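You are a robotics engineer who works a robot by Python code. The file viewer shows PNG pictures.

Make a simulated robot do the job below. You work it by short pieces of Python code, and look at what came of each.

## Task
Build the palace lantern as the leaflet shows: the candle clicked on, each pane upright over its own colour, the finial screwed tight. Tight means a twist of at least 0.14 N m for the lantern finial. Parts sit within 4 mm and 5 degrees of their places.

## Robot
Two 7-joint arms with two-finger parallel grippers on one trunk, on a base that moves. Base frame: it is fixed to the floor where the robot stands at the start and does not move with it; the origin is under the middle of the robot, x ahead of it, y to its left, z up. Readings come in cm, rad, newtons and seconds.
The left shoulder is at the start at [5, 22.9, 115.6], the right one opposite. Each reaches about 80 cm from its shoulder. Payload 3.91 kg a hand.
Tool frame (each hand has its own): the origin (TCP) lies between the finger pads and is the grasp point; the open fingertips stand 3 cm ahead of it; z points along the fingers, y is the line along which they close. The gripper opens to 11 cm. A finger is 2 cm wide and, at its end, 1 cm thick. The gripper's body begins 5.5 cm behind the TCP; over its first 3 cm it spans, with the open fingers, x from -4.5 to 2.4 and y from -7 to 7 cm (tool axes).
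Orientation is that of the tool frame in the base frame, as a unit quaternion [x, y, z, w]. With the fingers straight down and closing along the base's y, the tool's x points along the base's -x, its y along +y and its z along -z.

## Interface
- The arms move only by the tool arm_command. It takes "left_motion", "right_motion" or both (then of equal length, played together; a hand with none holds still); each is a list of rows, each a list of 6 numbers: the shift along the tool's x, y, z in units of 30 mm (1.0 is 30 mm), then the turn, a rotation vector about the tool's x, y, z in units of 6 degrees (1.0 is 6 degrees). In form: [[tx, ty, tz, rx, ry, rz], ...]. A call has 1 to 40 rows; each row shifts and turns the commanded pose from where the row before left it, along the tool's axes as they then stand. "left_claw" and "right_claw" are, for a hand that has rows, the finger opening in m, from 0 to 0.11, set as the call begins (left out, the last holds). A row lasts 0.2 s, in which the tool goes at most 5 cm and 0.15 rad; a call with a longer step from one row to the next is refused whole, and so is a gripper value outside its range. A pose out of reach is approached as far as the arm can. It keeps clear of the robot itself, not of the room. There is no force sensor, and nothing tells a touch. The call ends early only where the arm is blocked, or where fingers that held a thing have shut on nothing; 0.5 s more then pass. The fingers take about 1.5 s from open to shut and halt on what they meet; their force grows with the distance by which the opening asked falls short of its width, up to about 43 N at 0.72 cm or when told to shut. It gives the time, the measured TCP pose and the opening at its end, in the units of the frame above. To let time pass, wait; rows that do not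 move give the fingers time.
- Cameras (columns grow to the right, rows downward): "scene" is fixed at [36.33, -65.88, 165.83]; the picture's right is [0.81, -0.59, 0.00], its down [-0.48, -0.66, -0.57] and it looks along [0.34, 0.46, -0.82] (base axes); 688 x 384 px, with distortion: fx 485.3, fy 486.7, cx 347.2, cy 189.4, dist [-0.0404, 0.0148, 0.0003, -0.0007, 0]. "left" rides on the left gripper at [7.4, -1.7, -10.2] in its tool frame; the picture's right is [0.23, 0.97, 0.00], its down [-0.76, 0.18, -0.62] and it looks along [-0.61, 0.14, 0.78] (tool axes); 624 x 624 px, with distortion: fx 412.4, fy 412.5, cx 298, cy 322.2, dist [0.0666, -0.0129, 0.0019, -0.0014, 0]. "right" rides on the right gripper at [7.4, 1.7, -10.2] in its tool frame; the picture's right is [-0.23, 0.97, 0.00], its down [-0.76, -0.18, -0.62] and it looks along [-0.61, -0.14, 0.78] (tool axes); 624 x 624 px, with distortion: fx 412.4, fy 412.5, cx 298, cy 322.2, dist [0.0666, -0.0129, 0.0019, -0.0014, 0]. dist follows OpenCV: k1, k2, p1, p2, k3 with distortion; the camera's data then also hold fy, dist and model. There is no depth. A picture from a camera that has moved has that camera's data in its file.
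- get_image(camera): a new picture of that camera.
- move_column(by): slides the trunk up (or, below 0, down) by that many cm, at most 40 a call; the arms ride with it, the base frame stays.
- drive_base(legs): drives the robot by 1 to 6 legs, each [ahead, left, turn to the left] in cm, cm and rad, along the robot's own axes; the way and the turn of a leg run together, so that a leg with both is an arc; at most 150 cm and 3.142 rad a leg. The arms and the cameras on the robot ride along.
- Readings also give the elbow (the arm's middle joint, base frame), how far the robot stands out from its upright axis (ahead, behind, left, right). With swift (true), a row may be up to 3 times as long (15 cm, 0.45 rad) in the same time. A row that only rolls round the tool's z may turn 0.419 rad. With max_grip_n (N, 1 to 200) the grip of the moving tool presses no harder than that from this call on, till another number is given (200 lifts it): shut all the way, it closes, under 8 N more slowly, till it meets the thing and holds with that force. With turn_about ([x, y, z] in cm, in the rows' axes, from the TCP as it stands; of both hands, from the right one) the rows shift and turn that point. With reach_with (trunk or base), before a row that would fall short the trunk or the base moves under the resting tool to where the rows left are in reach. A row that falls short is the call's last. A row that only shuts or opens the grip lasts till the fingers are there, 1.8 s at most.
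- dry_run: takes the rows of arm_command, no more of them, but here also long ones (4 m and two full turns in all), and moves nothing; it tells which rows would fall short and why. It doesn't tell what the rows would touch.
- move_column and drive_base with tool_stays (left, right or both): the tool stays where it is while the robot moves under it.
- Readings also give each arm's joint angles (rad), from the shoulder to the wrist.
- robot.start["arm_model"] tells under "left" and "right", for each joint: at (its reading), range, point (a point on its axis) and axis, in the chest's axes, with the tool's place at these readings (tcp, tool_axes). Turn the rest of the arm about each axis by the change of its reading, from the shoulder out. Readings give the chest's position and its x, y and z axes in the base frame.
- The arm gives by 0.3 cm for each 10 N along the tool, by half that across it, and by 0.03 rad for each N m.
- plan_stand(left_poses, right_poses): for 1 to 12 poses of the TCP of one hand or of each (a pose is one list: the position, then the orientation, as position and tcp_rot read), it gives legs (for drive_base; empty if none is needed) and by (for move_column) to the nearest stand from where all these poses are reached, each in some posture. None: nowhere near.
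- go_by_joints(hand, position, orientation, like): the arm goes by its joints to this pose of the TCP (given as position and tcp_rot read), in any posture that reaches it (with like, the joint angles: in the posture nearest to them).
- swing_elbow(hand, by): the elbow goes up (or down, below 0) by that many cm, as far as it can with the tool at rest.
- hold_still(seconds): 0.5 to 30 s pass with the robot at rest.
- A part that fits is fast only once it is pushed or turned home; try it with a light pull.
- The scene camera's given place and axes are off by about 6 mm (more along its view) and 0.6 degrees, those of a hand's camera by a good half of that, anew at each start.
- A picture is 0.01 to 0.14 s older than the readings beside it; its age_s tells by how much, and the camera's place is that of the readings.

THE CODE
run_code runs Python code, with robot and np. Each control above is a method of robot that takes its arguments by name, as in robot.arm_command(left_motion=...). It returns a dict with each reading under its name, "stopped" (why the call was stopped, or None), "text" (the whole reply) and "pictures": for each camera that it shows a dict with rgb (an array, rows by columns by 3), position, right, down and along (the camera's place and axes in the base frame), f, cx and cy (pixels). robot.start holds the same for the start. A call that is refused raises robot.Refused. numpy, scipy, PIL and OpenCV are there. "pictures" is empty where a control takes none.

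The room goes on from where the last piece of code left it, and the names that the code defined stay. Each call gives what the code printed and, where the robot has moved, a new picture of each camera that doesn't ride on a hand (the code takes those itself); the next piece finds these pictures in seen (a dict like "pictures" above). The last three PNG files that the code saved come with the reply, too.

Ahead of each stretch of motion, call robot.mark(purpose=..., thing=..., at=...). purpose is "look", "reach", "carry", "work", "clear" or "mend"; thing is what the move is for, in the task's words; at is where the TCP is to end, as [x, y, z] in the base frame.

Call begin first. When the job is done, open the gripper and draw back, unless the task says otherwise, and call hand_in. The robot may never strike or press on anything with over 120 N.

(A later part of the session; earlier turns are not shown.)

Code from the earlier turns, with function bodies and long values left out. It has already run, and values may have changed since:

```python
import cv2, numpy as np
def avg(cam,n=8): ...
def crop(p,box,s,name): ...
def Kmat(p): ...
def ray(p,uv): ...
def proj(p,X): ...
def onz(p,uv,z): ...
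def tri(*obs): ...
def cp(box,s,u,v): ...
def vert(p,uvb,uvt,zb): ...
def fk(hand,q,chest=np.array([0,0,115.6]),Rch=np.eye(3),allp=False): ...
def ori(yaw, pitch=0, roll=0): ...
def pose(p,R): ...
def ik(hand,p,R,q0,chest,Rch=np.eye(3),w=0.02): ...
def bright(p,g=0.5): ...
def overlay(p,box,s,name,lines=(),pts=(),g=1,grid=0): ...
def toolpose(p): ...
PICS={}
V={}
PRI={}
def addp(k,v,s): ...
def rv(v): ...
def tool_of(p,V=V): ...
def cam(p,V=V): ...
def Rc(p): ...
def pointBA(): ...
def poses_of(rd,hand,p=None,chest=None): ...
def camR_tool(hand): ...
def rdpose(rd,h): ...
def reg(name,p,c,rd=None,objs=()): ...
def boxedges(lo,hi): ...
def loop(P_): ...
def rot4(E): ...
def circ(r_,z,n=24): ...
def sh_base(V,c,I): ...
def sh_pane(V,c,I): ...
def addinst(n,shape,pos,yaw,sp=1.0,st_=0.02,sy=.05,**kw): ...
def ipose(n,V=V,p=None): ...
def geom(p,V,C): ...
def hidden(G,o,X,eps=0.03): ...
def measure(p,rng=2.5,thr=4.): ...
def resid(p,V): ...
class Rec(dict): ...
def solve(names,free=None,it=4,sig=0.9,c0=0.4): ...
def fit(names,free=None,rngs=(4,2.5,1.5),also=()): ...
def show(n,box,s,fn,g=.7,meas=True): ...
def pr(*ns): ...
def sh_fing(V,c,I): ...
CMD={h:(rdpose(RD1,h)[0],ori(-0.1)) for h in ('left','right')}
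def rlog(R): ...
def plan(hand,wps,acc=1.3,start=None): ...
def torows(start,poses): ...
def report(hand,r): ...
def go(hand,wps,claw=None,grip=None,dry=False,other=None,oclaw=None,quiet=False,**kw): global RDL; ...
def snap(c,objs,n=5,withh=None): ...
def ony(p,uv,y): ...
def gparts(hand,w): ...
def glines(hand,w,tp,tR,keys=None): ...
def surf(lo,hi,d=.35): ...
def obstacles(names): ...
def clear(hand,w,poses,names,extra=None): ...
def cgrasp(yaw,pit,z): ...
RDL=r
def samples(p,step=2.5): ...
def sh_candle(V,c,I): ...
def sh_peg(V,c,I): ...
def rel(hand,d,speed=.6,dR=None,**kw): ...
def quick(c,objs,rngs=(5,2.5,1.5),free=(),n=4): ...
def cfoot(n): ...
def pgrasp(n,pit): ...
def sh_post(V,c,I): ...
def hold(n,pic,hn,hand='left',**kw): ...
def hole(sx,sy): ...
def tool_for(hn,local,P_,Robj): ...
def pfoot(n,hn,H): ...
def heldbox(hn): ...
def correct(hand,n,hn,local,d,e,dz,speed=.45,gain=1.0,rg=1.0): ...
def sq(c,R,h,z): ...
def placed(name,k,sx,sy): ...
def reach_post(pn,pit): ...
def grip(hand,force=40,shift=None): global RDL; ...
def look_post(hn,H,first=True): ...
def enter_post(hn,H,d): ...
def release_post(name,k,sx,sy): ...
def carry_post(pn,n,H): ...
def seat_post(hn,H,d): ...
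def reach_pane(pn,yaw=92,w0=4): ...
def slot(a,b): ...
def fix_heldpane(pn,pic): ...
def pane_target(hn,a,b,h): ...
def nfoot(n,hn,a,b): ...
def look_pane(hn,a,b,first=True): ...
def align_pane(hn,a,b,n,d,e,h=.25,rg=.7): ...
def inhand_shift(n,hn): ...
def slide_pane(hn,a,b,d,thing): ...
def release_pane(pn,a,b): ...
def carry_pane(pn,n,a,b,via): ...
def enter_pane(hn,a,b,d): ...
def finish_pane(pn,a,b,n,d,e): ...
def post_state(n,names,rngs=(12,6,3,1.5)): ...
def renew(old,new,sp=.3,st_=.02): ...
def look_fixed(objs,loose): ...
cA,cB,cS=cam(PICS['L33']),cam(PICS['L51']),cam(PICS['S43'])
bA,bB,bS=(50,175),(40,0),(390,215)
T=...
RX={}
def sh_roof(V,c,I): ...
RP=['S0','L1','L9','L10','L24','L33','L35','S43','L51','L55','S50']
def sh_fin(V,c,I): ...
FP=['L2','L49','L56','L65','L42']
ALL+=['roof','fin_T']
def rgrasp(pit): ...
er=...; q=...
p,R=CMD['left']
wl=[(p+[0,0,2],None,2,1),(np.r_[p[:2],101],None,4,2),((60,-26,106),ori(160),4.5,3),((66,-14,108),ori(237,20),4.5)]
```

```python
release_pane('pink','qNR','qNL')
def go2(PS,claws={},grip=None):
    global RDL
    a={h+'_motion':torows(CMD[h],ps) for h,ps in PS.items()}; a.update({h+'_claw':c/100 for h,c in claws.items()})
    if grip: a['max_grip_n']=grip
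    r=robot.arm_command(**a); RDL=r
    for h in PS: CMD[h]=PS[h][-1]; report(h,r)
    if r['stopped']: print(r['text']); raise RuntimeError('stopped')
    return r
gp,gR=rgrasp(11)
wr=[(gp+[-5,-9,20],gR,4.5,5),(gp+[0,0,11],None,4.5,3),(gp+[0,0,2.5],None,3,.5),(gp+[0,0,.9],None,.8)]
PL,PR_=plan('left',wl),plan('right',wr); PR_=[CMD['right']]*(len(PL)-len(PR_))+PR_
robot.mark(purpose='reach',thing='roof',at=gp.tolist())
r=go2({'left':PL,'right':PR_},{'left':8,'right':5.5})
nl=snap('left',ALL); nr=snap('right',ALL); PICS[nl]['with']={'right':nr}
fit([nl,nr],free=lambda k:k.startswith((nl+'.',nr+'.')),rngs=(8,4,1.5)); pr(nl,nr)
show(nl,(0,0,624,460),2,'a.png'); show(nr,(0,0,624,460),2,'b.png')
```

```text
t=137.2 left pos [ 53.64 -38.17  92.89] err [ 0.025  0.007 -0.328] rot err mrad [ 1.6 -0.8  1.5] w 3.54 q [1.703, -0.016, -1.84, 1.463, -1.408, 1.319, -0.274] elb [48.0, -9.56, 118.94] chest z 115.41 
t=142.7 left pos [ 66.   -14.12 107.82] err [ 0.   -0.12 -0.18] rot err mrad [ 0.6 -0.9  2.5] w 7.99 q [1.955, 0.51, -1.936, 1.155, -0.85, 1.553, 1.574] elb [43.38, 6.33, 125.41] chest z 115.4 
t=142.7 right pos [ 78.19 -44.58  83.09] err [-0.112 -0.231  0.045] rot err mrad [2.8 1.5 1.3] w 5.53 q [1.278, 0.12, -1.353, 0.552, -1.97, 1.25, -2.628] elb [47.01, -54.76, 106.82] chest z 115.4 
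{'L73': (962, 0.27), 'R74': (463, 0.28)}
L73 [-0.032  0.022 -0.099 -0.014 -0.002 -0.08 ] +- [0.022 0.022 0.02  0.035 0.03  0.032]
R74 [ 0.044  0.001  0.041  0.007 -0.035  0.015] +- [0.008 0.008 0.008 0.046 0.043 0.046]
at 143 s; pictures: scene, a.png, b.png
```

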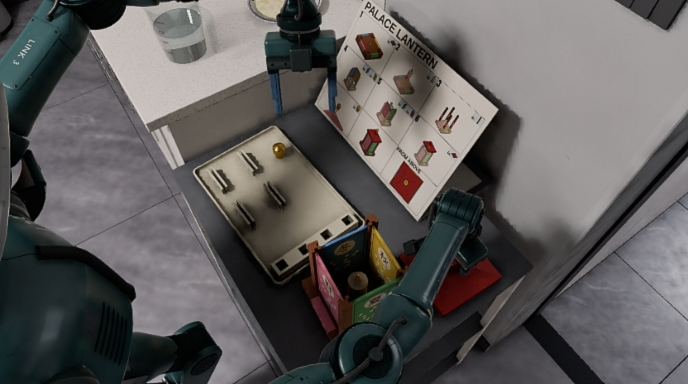

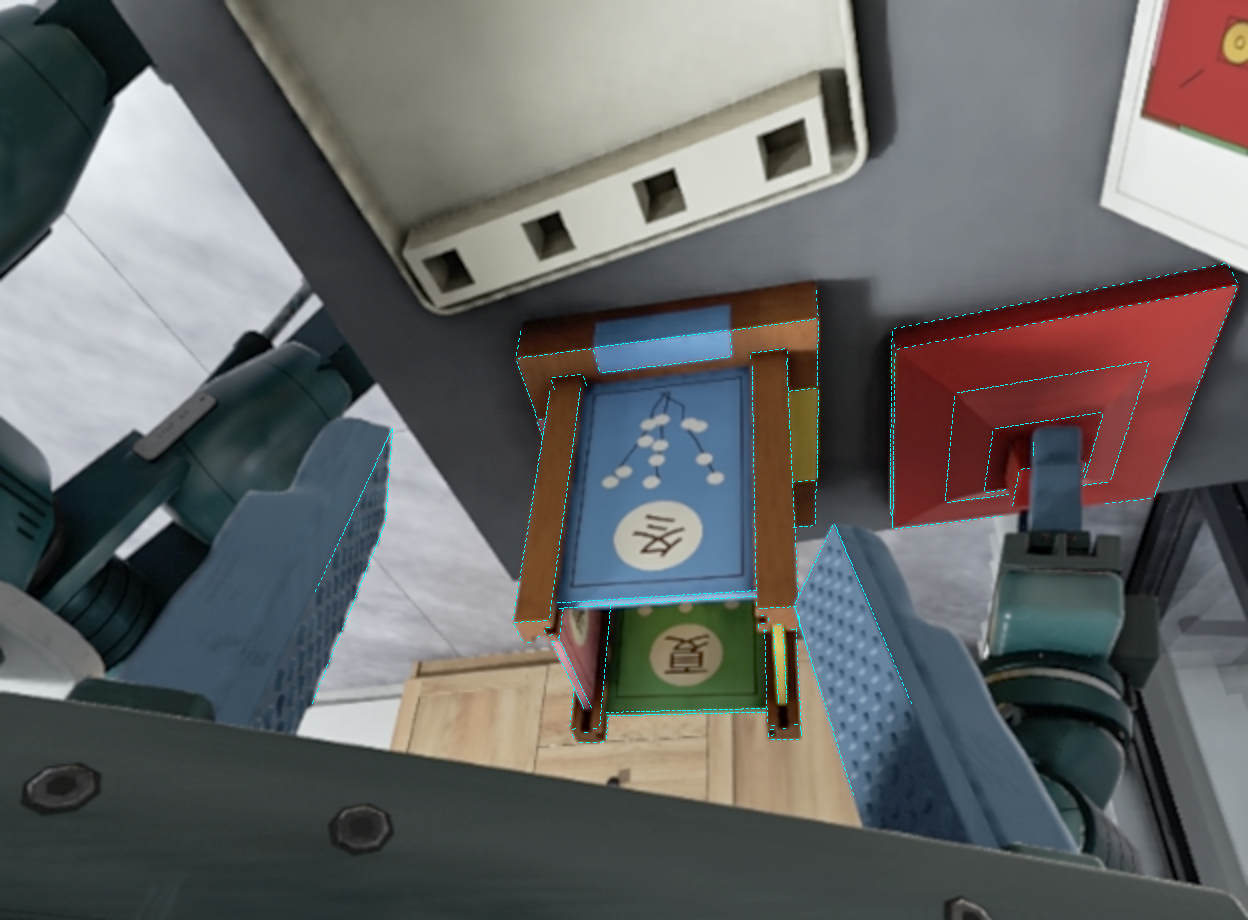

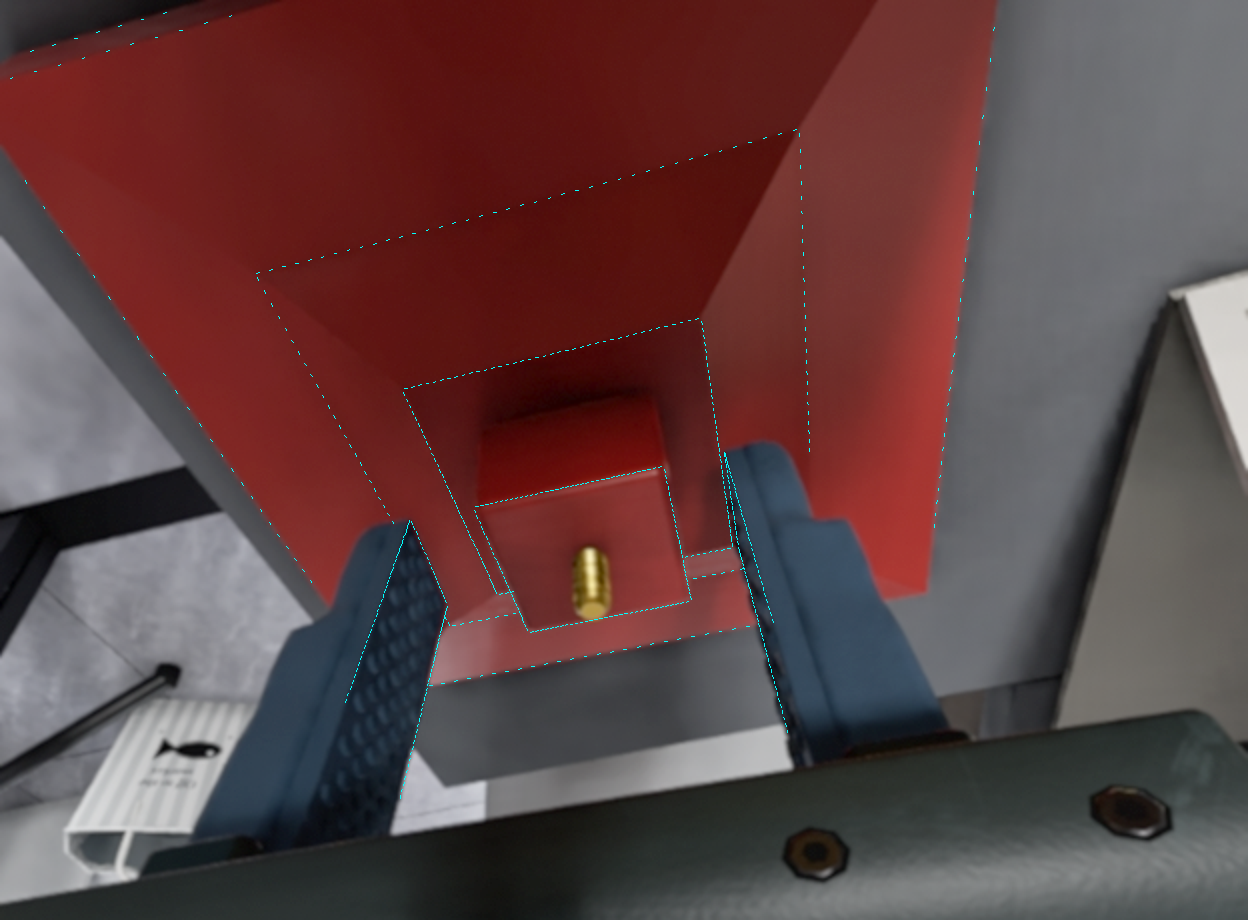

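```python
for a,b in (('qNR3','uNR'),('qFR2','uFR'),('qNL','uNL'),('qFL','uFL')): renew(a,b,.15,.008)
PICS[nl]['objs']=list(ALL); s=snap('scene',ALL,10,{'right':nr}); PICS[s]['mask']=[(385,250,450,384),(320,318,400,384),(410,180,490,290)]
fit([nl,s],free=lambda k:k.startswith(('u','s_',nl+'.')),rngs=(3,2,1.5))
for k,sx,sy in (('uNR',-1,-1),('uFR',1,-1),('uNL',-1,1),('uFL',1,1)): print(k,ipose(k)[0]-hole(sx,sy)); pr(k)
pr('s_blue','s_yellow','s_green2','s_pink')
show(nl,(240,270,420,390),7,'a.png'); show(s,(290,190,440,365),6,'b.png')
t,R=tool_of(PICS[nr]); r=rel('right',gp-t,.5)
nr=quick('right',['roof']); print(tool_of(PICS[nr])[0]-gp)
r=grip('right',40); assert 2.9<r['right_gripper_width']<3.3
```

```text
{'L73': (924, 0.22), 'S75': (223, 0.17)}
uNR [ 0.    -0.017 16.381]
uNR [ 52.948 -43.586  94.482   0.024   0.042  -8.21 ] +- [0.051 0.084 0.028 0.439 0.409 1.046]
uFR [-0.047 -0.076 16.378]
uFR [ 63.787 -45.225  94.477  -0.02   -0.032  -8.619] +- [0.046 0.1   0.029 0.455 0.428 1.087]
uNL [ 0.034 -0.004 16.394]
uNL [ 54.561 -32.687  94.496   0.079   0.029  -8.604] +- [0.036 0.054 0.027 0.398 0.254 0.797]
uFL [-0.037  0.026 16.383]
uFL [ 65.376 -34.237  94.484  -0.062  -0.113  -8.245] +- [0.033 0.049 0.026 0.437 0.207 1.013]
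s_blue [ 59.987 -33.473  93.138  -0.016   0.02   82.016] +- [0.06  0.05  0.037 0.228 0.205 0.35 ]
s_yellow [ 64.591 -39.7    93.103  -0.      0.     -8.578] +- [0.025 0.059 0.06  0.229 0.229 0.341]
s_green2 [ 58.368 -44.459  93.1     0.001  -0.016  81.718] +- [0.149 0.041 0.03  0.458 0.456 0.783]
s_pink [ 53.721 -38.112  93.113   0.005  -0.001  -8.183] +- [0.021 0.059 0.04  0.225 0.229 0.313]
t=143.5 right pos [ 78.22 -44.29  82.16] err [-0.16  -0.172  0.087] rot err mrad [2.8 1.5 1.3] w 5.53 q [1.269, 0.082, -1.354, 0.483, -1.969, 1.222, -2.655] elb [47.08, -53.65, 106.67] chest z 115.4 
{'R76': (463, 0.32)}
[ 0.032  0.083 -0.02 ]
t=144.3 right pos [ 78.26 -44.31  82.18] err [-0.12  -0.192  0.107] rot err mrad [0.8 1.6 1.1] w 3.15 q [1.271, 0.08, -1.354, 0.478, -1.967, 1.222, -2.658] elb [46.58, -53.69, 106.73] chest z 115.39
at 144 s; pictures: scene, a.png, b.png
```

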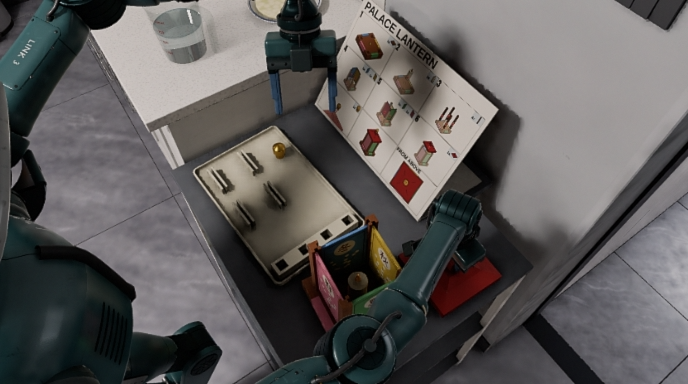

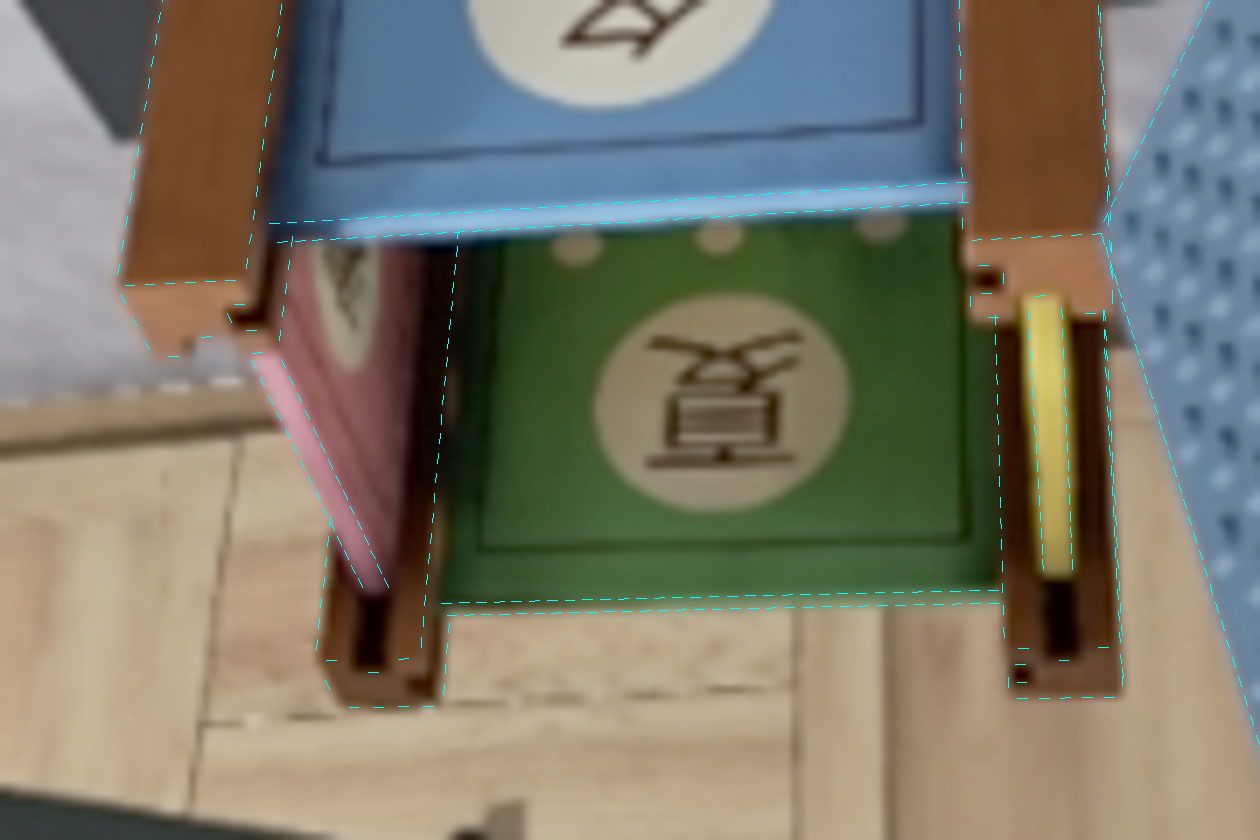

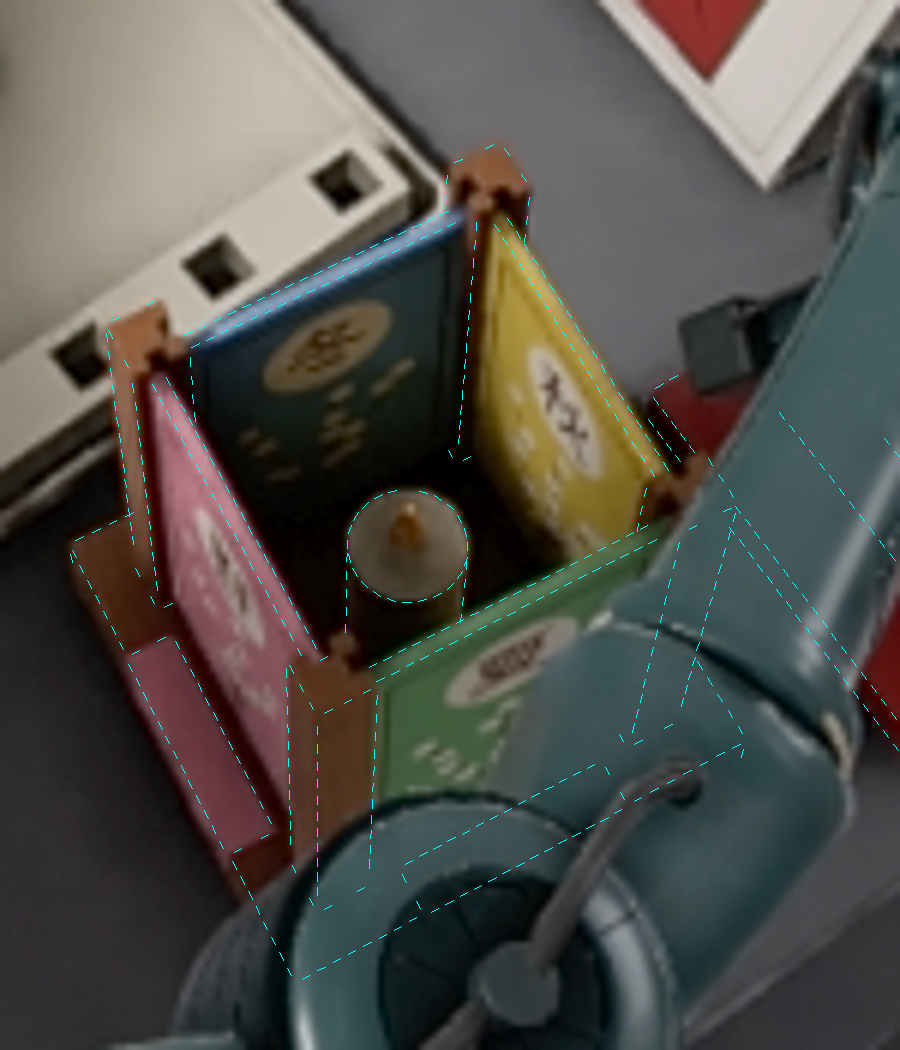

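```python
hold('roof',nr,'roofH',hand='right'); ALL.remove('roof')
TOP=np.mean([ipose(k)[0] for k in ('uNR','uFR','uNL','uFL')],0); RT=rv([0,0,np.radians(-8.33)])
tp_,tR_=tool_for('roofH',(0,0,0),TOP+[0,0,.8],RT)
p,R=CMD['right']
w=[(p+[0,0,1.5],None,1.2,.5),(p+[-.5,0,23],None,4,3),(tp_+[0,0,2.6],tR_,4,2),(tp_+[0,0,.8],None,1.2,.3),(tp_,None,.5)]
c=clear('right',3.2,plan('right',w),ALL,heldbox('roofH')); print(c); go('right',w,dry=True); assert c[0][0]>.7
robot.mark(purpose='carry',thing='roof',at=(tp_-[0,0,2]).tolist())
go('right',w)
def look_roof(first=True):
    nr=snap('right',['roofH']); nl=snap('left',ALL+['roofH'],withh={'right':nr}); s=snap('scene',ALL+['roofH'],10,{'right':nr})
    fit([nr,nl,s],free=lambda k:k.startswith((nl+'.',nr+'.','roofH.')),rngs=(6,3,1.5)); pr(nr,nl,'roofH')
    t,R=ipose('roofH',V,PICS[nr]); d=t-TOP; e=rlog(R@RT.T); print('roof-top',d,np.degrees(e))
    show(nl,(220,120,440,420),4,'a.png'); show(s,(280,190,450,365),6,'b.png'); return nr,d,e
nr,d,e=look_roof(); show(nr,(0,0,624,460),1.6,'c.png')
```

```text
[(0.79, 'uNL', 'held', 16), (0.8, 'uFL', 'held', 16), (0.8, 'uNR', 'held', 16), (0.81, 'uFR', 'held', 16)]
17 rows: every row is in reach
t=148.0 right pos [ 58.68 -38.92 102.54] err [-0.121 -0.04   0.168] rot err mrad [-0.1 -0.1 -1.4] w 3.15 q [1.587, 0.506, -1.414, 1.798, -1.71, 1.702, -1.726] elb [45.08, -66.43, 116.28] chest z 115.68 
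{'R77': (361, 0.32), 'L78': (680, 0.29), 'S79': (250, 0.24)}
R77 [ 0.005  0.018 -0.001 -0.005 -0.015 -0.008] +- [0.016 0.022 0.019 0.055 0.054 0.055]
L78 [-0.015  0.033 -0.052  0.058 -0.    -0.02 ] +- [0.024 0.026 0.024 0.039 0.04  0.046]
roofH [-1.015 -0.023 -7.06  -0.098 11.009  0.009] +- [0.006 0.004 0.008 0.065 0.075 0.055]
roof-top [-0.171 -0.043  0.92 ] [-0.084  0.116 -0.128]
at 148 s; pictures: scene, a.png, b.png, c.png
```

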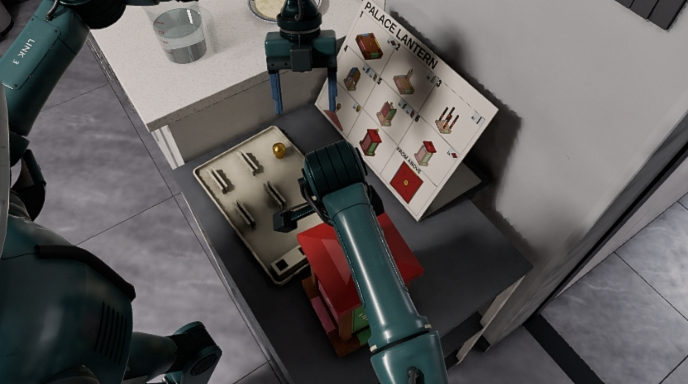

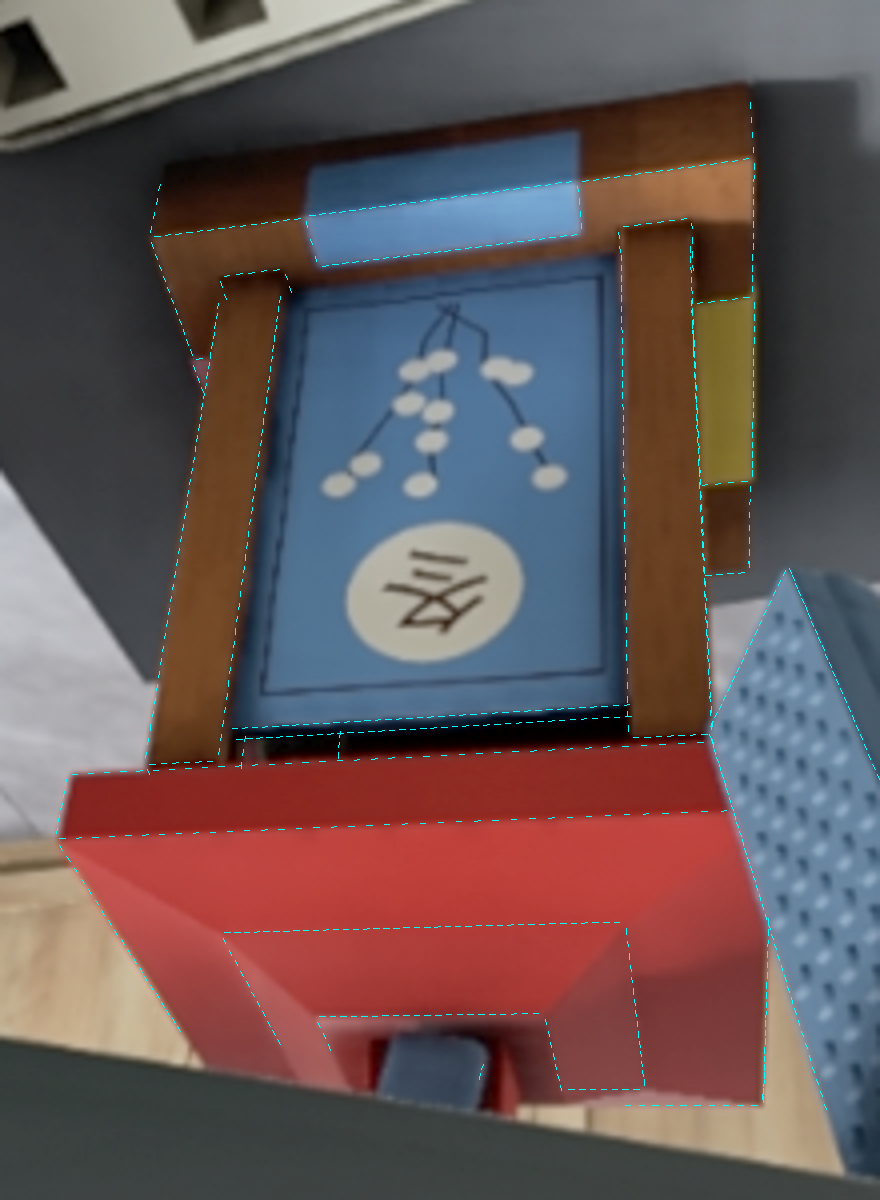

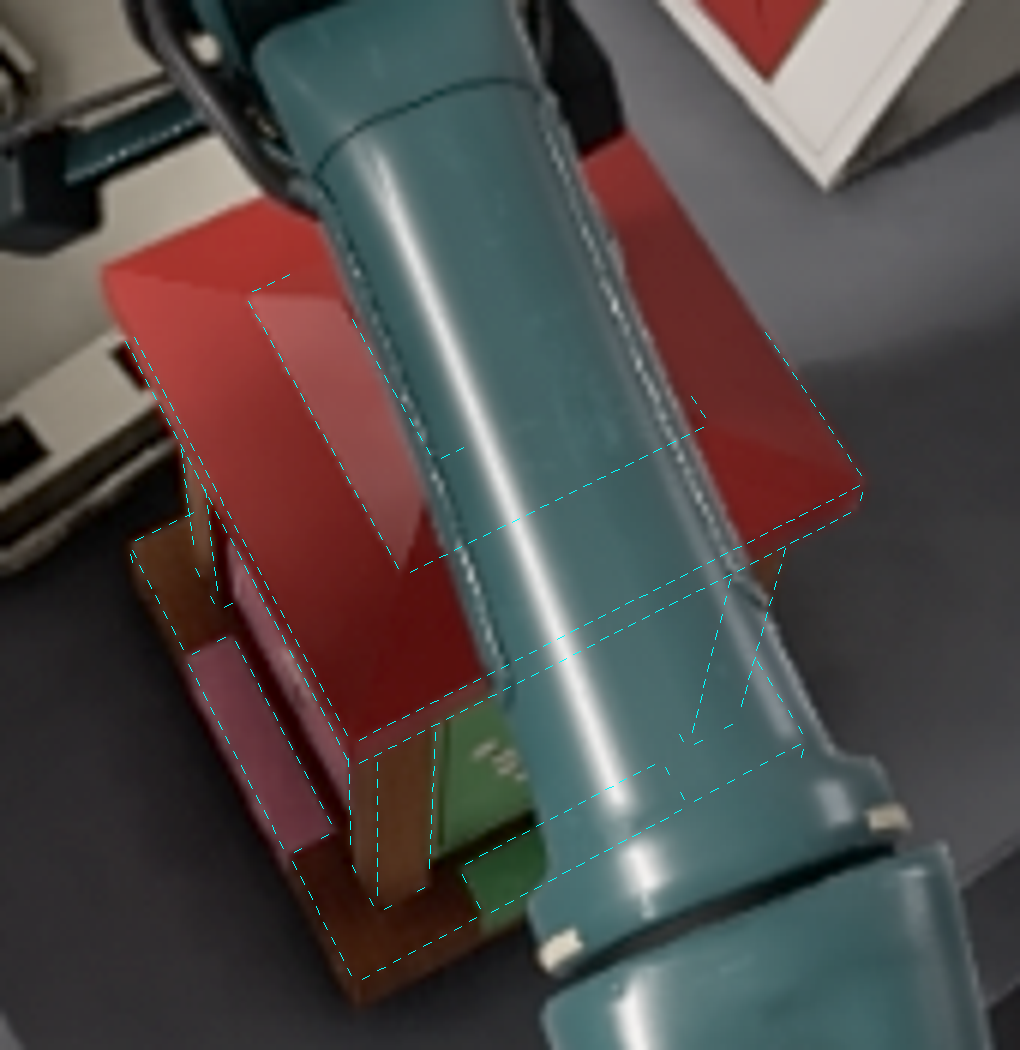

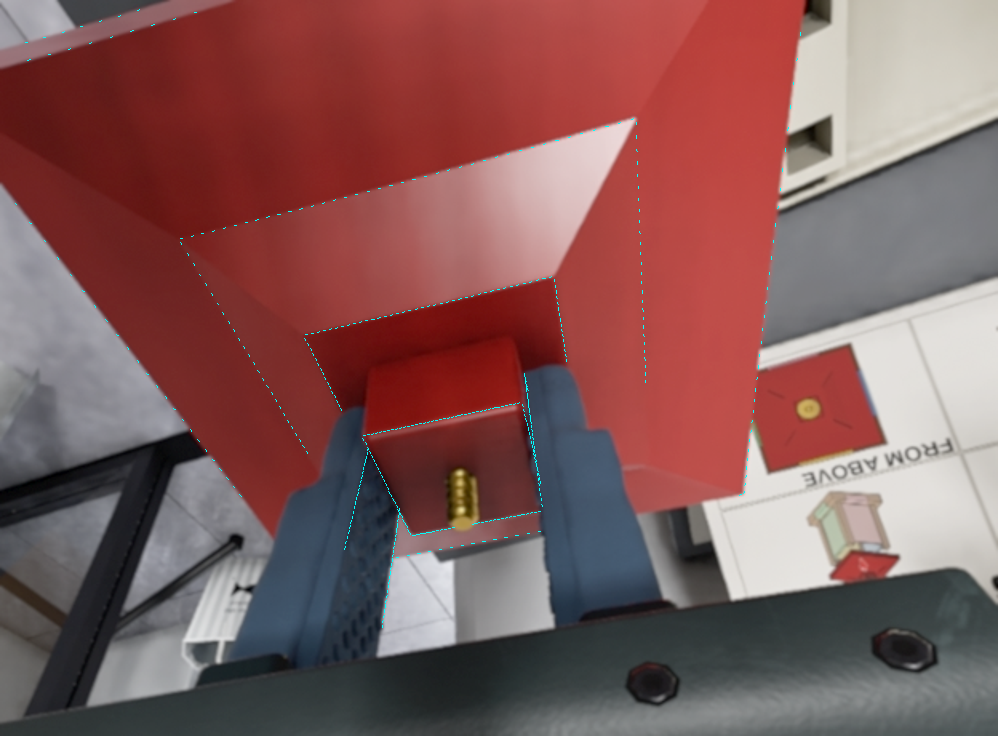

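```python
q,Q=correct('right',nr,'roofH',(0,0,0),d,e*[0,0,1],.25-d[2])
go('right',[(q,Q,.3)])
nr,d,e=look_roof()
if np.abs(d[:2]).max()<.09:
    rel('right',(-d[0]*.6,-d[1]*.6,-d[2]-.4),.3)
    nr,d,e=look_roof()
```

```text
t=149.2 right pos [ 58.91 -38.83 101.87] err [-0.062  0.008  0.168] rot err mrad [-0.  -2.1 -5.6] w 3.15 q [1.574, 0.508, -1.422, 1.796, -1.724, 1.688, -1.728] elb [45.16, -66.3, 115.98] chest z 115.68 
{'R80': (355, 0.29), 'L81': (657, 0.28), 'S82': (246, 0.32)}
R80 [-0.039 -0.042 -0.025 -0.009 -0.009 -0.01 ] +- [0.017 0.023 0.02  0.054 0.054 0.055]
L81 [-0.009  0.041 -0.039  0.054  0.001 -0.019] +- [0.024 0.026 0.025 0.039 0.04  0.046]
roofH [-1.017 -0.022 -7.062 -0.059 11.036  0.003] +- [0.006 0.004 0.008 0.062 0.077 0.054]
roof-top [ 0.013 -0.012  0.214] [-0.01   0.093 -0.246]
t=150.2 right pos [ 58.9  -38.88 101.06] err [-0.064 -0.049 -0.028] rot err mrad [-0.4 -0.1  0.3] w 3.15 q [1.564, 0.511, -1.429, 1.799, -1.735, 1.677, -1.737] elb [44.96, -66.43, 115.55] chest z 115.68 
{'R83': (356, 0.32), 'L84': (656, 0.3), 'S85': (236, 0.2)}
R83 [-0.054 -0.049  0.066 -0.006 -0.006 -0.01 ] +- [0.017 0.022 0.021 0.055 0.054 0.055]
L84 [-0.011  0.029 -0.06   0.054  0.013 -0.009] +- [0.024 0.026 0.03  0.041 0.041 0.046]
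roofH [-1.017 -0.023 -7.054 -0.044 11.002  0.017] +- [0.006 0.005 0.008 0.066 0.076 0.055]
roof-top [-0.009 -0.066 -0.487] [-0.004  0.109  0.34 ]
at 150 s; pictures: scene, a.png, b.png
```

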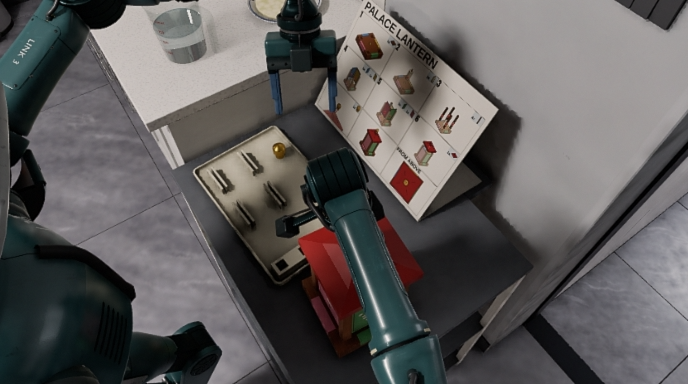

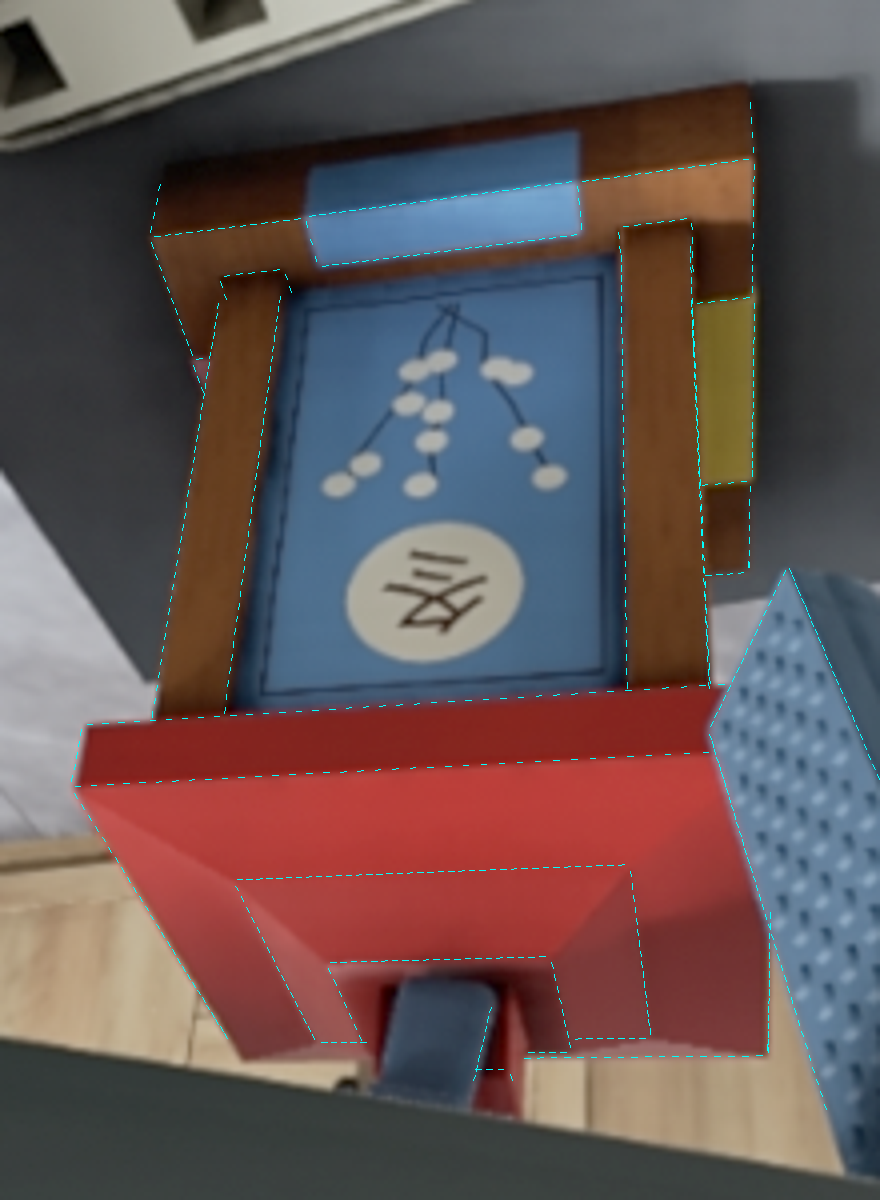

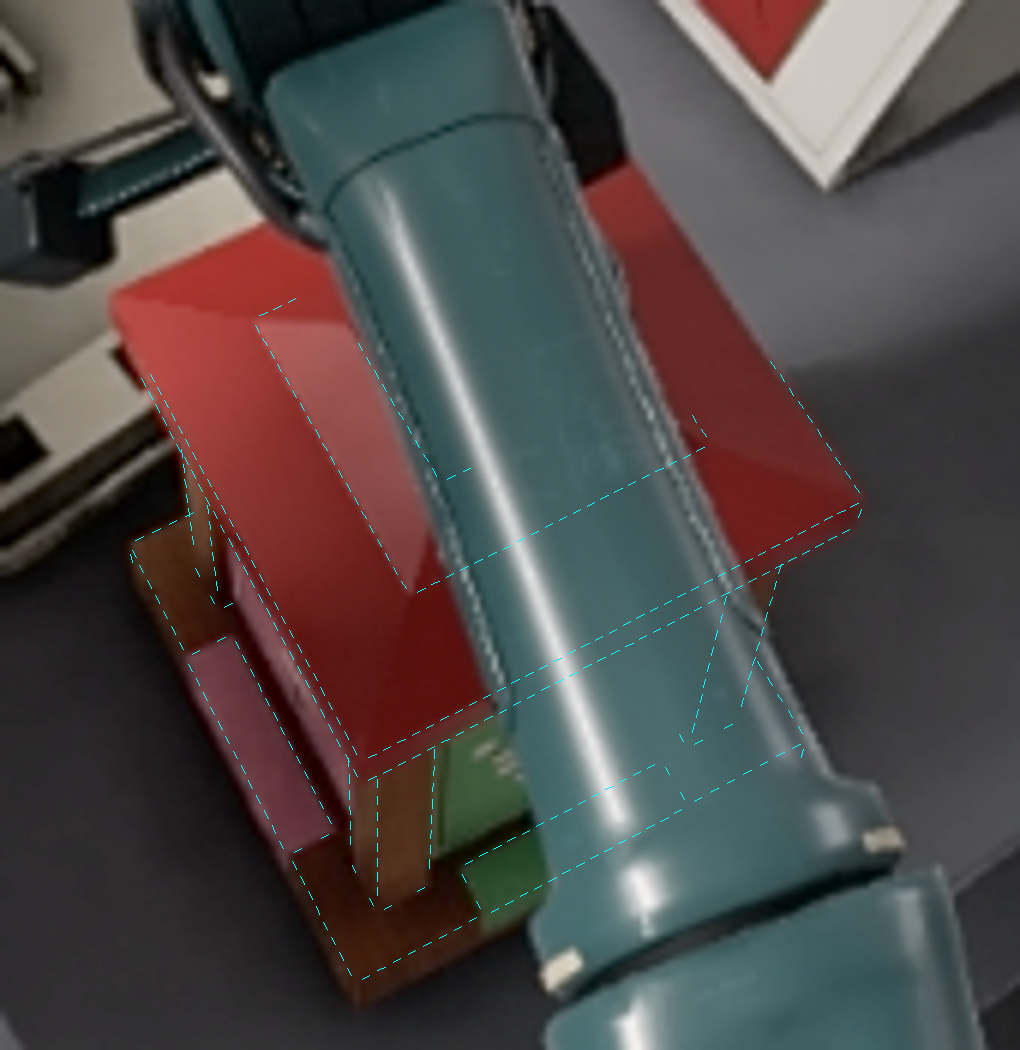

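```python
robot.mark(purpose='work',thing='roof',at=(CMD['right'][0]+[0,0,-.7]).tolist())
rel('right',(0,.04,-1.35),.4)
nr,d,e=look_roof()
```

```text
t=151.2 right pos [ 58.89 -38.9  100.59] err [-0.074 -0.109  0.852] rot err mrad [-0.4 -0.1  0.3] w 3.15 q [1.552, 0.508, -1.436, 1.794, -1.747, 1.665, -1.738] elb [45.0, -66.77, 115.23] chest z 115.61 
{'R86': (354, 0.32), 'L87': (706, 0.31), 'S88': (241, 0.24)}
R86 [ 0.     0.022 -0.052 -0.001 -0.019 -0.005] +- [0.017 0.022 0.021 0.053 0.054 0.055]
L87 [0.017 0.011 0.006 0.016 0.    0.015] +- [0.024 0.026 0.03  0.04  0.04  0.046]
roofH [-1.014 -0.022 -7.064 -0.071 10.995 -0.003] +- [0.006 0.004 0.008 0.059 0.078 0.053]
roof-top [ 0.052 -0.001 -1.096] [-0.019  0.075  0.196]
at 151 s; pictures: scene, a.png, b.png
```

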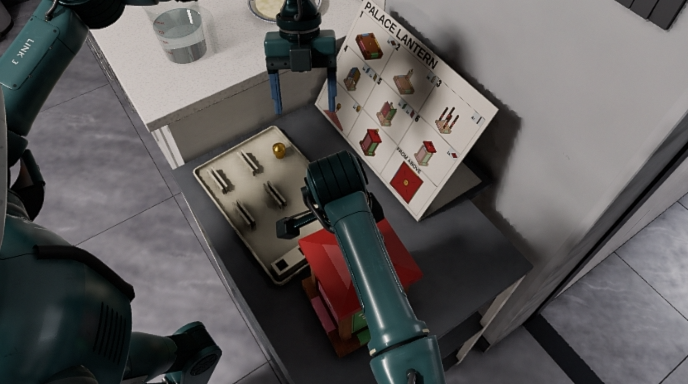

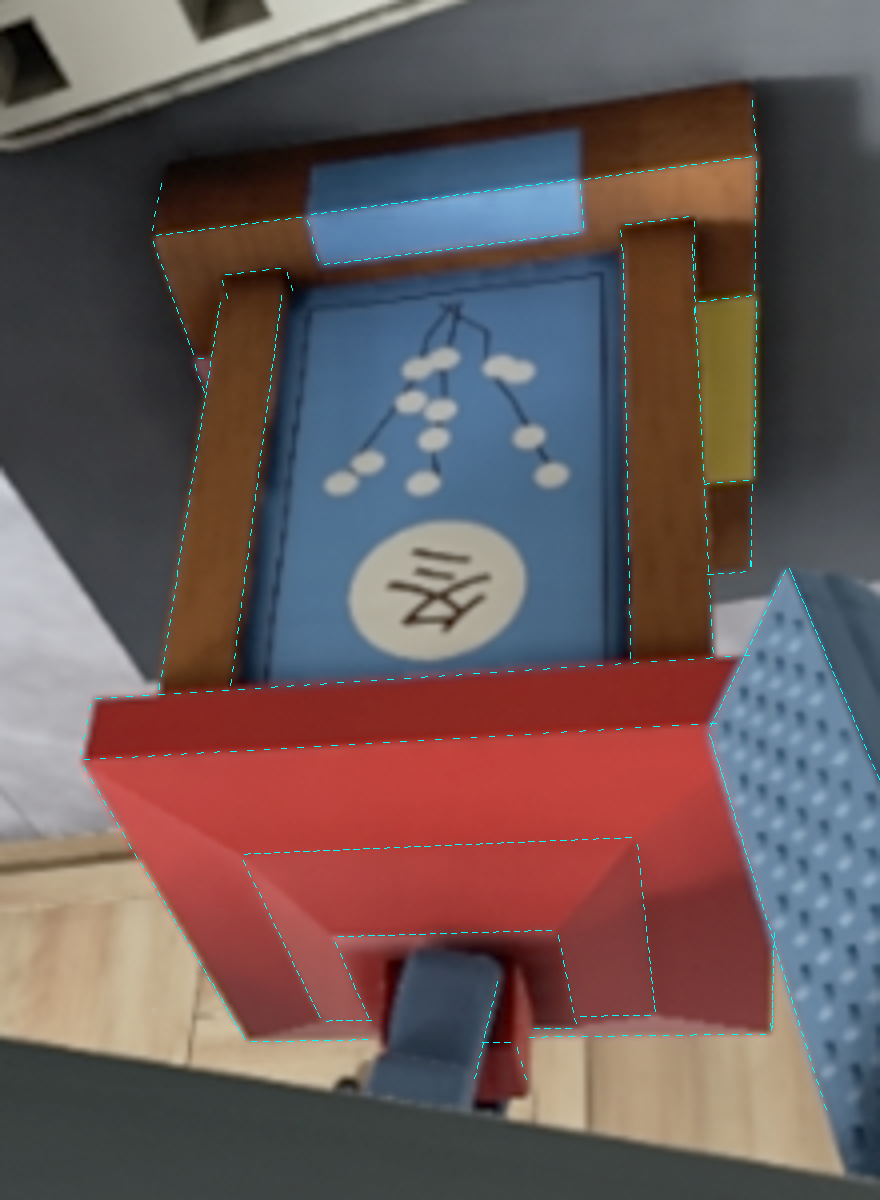

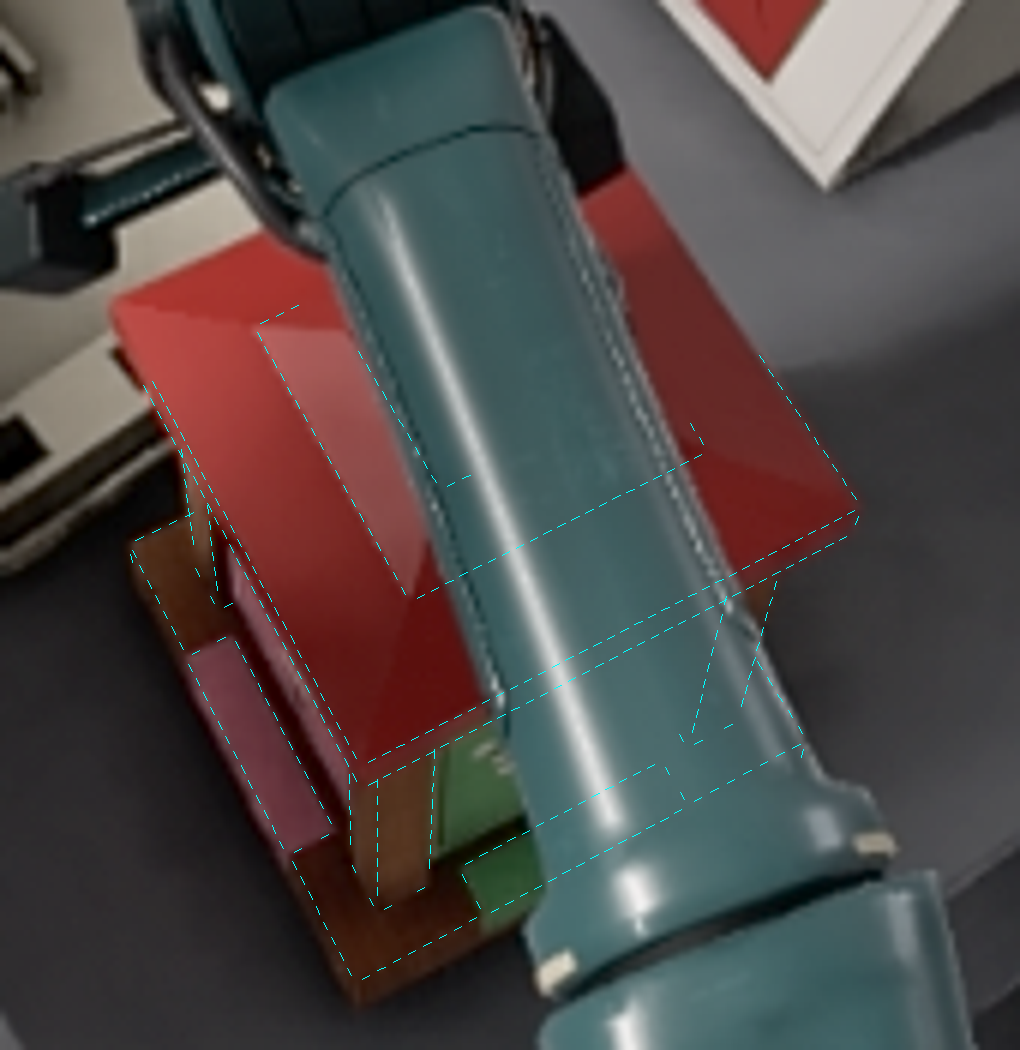

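```python
rel('right',(0,0,1.15),.4)
nr,d,e=look_roof()
```

```text
t=152.2 right pos [ 58.83 -38.91 100.86] err [-0.134 -0.119 -0.028] rot err mrad [-0.6 -0.1  2.3] w 3.15 q [1.559, 0.511, -1.433, 1.799, -1.74, 1.672, -1.735] elb [45.06, -66.29, 115.54] chest z 115.63 
{'R89': (354, 0.33), 'L90': (663, 0.3), 'S91': (237, 0.22)}
R89 [ 0.003 -0.024 -0.003 -0.01  -0.015  0.001] +- [0.017 0.022 0.021 0.053 0.054 0.055]
L90 [ 0.077  0.011 -0.032  0.038 -0.064  0.043] +- [0.024 0.026 0.03  0.04  0.041 0.046]
roofH [-1.016 -0.023 -7.06  -0.068 11.009  0.013] +- [0.006 0.004 0.008 0.061 0.077 0.054]
roof-top [-0.013 -0.06  -0.757] [-0.024  0.113  0.219]
at 152 s; pictures: scene, a.png, b.png
```

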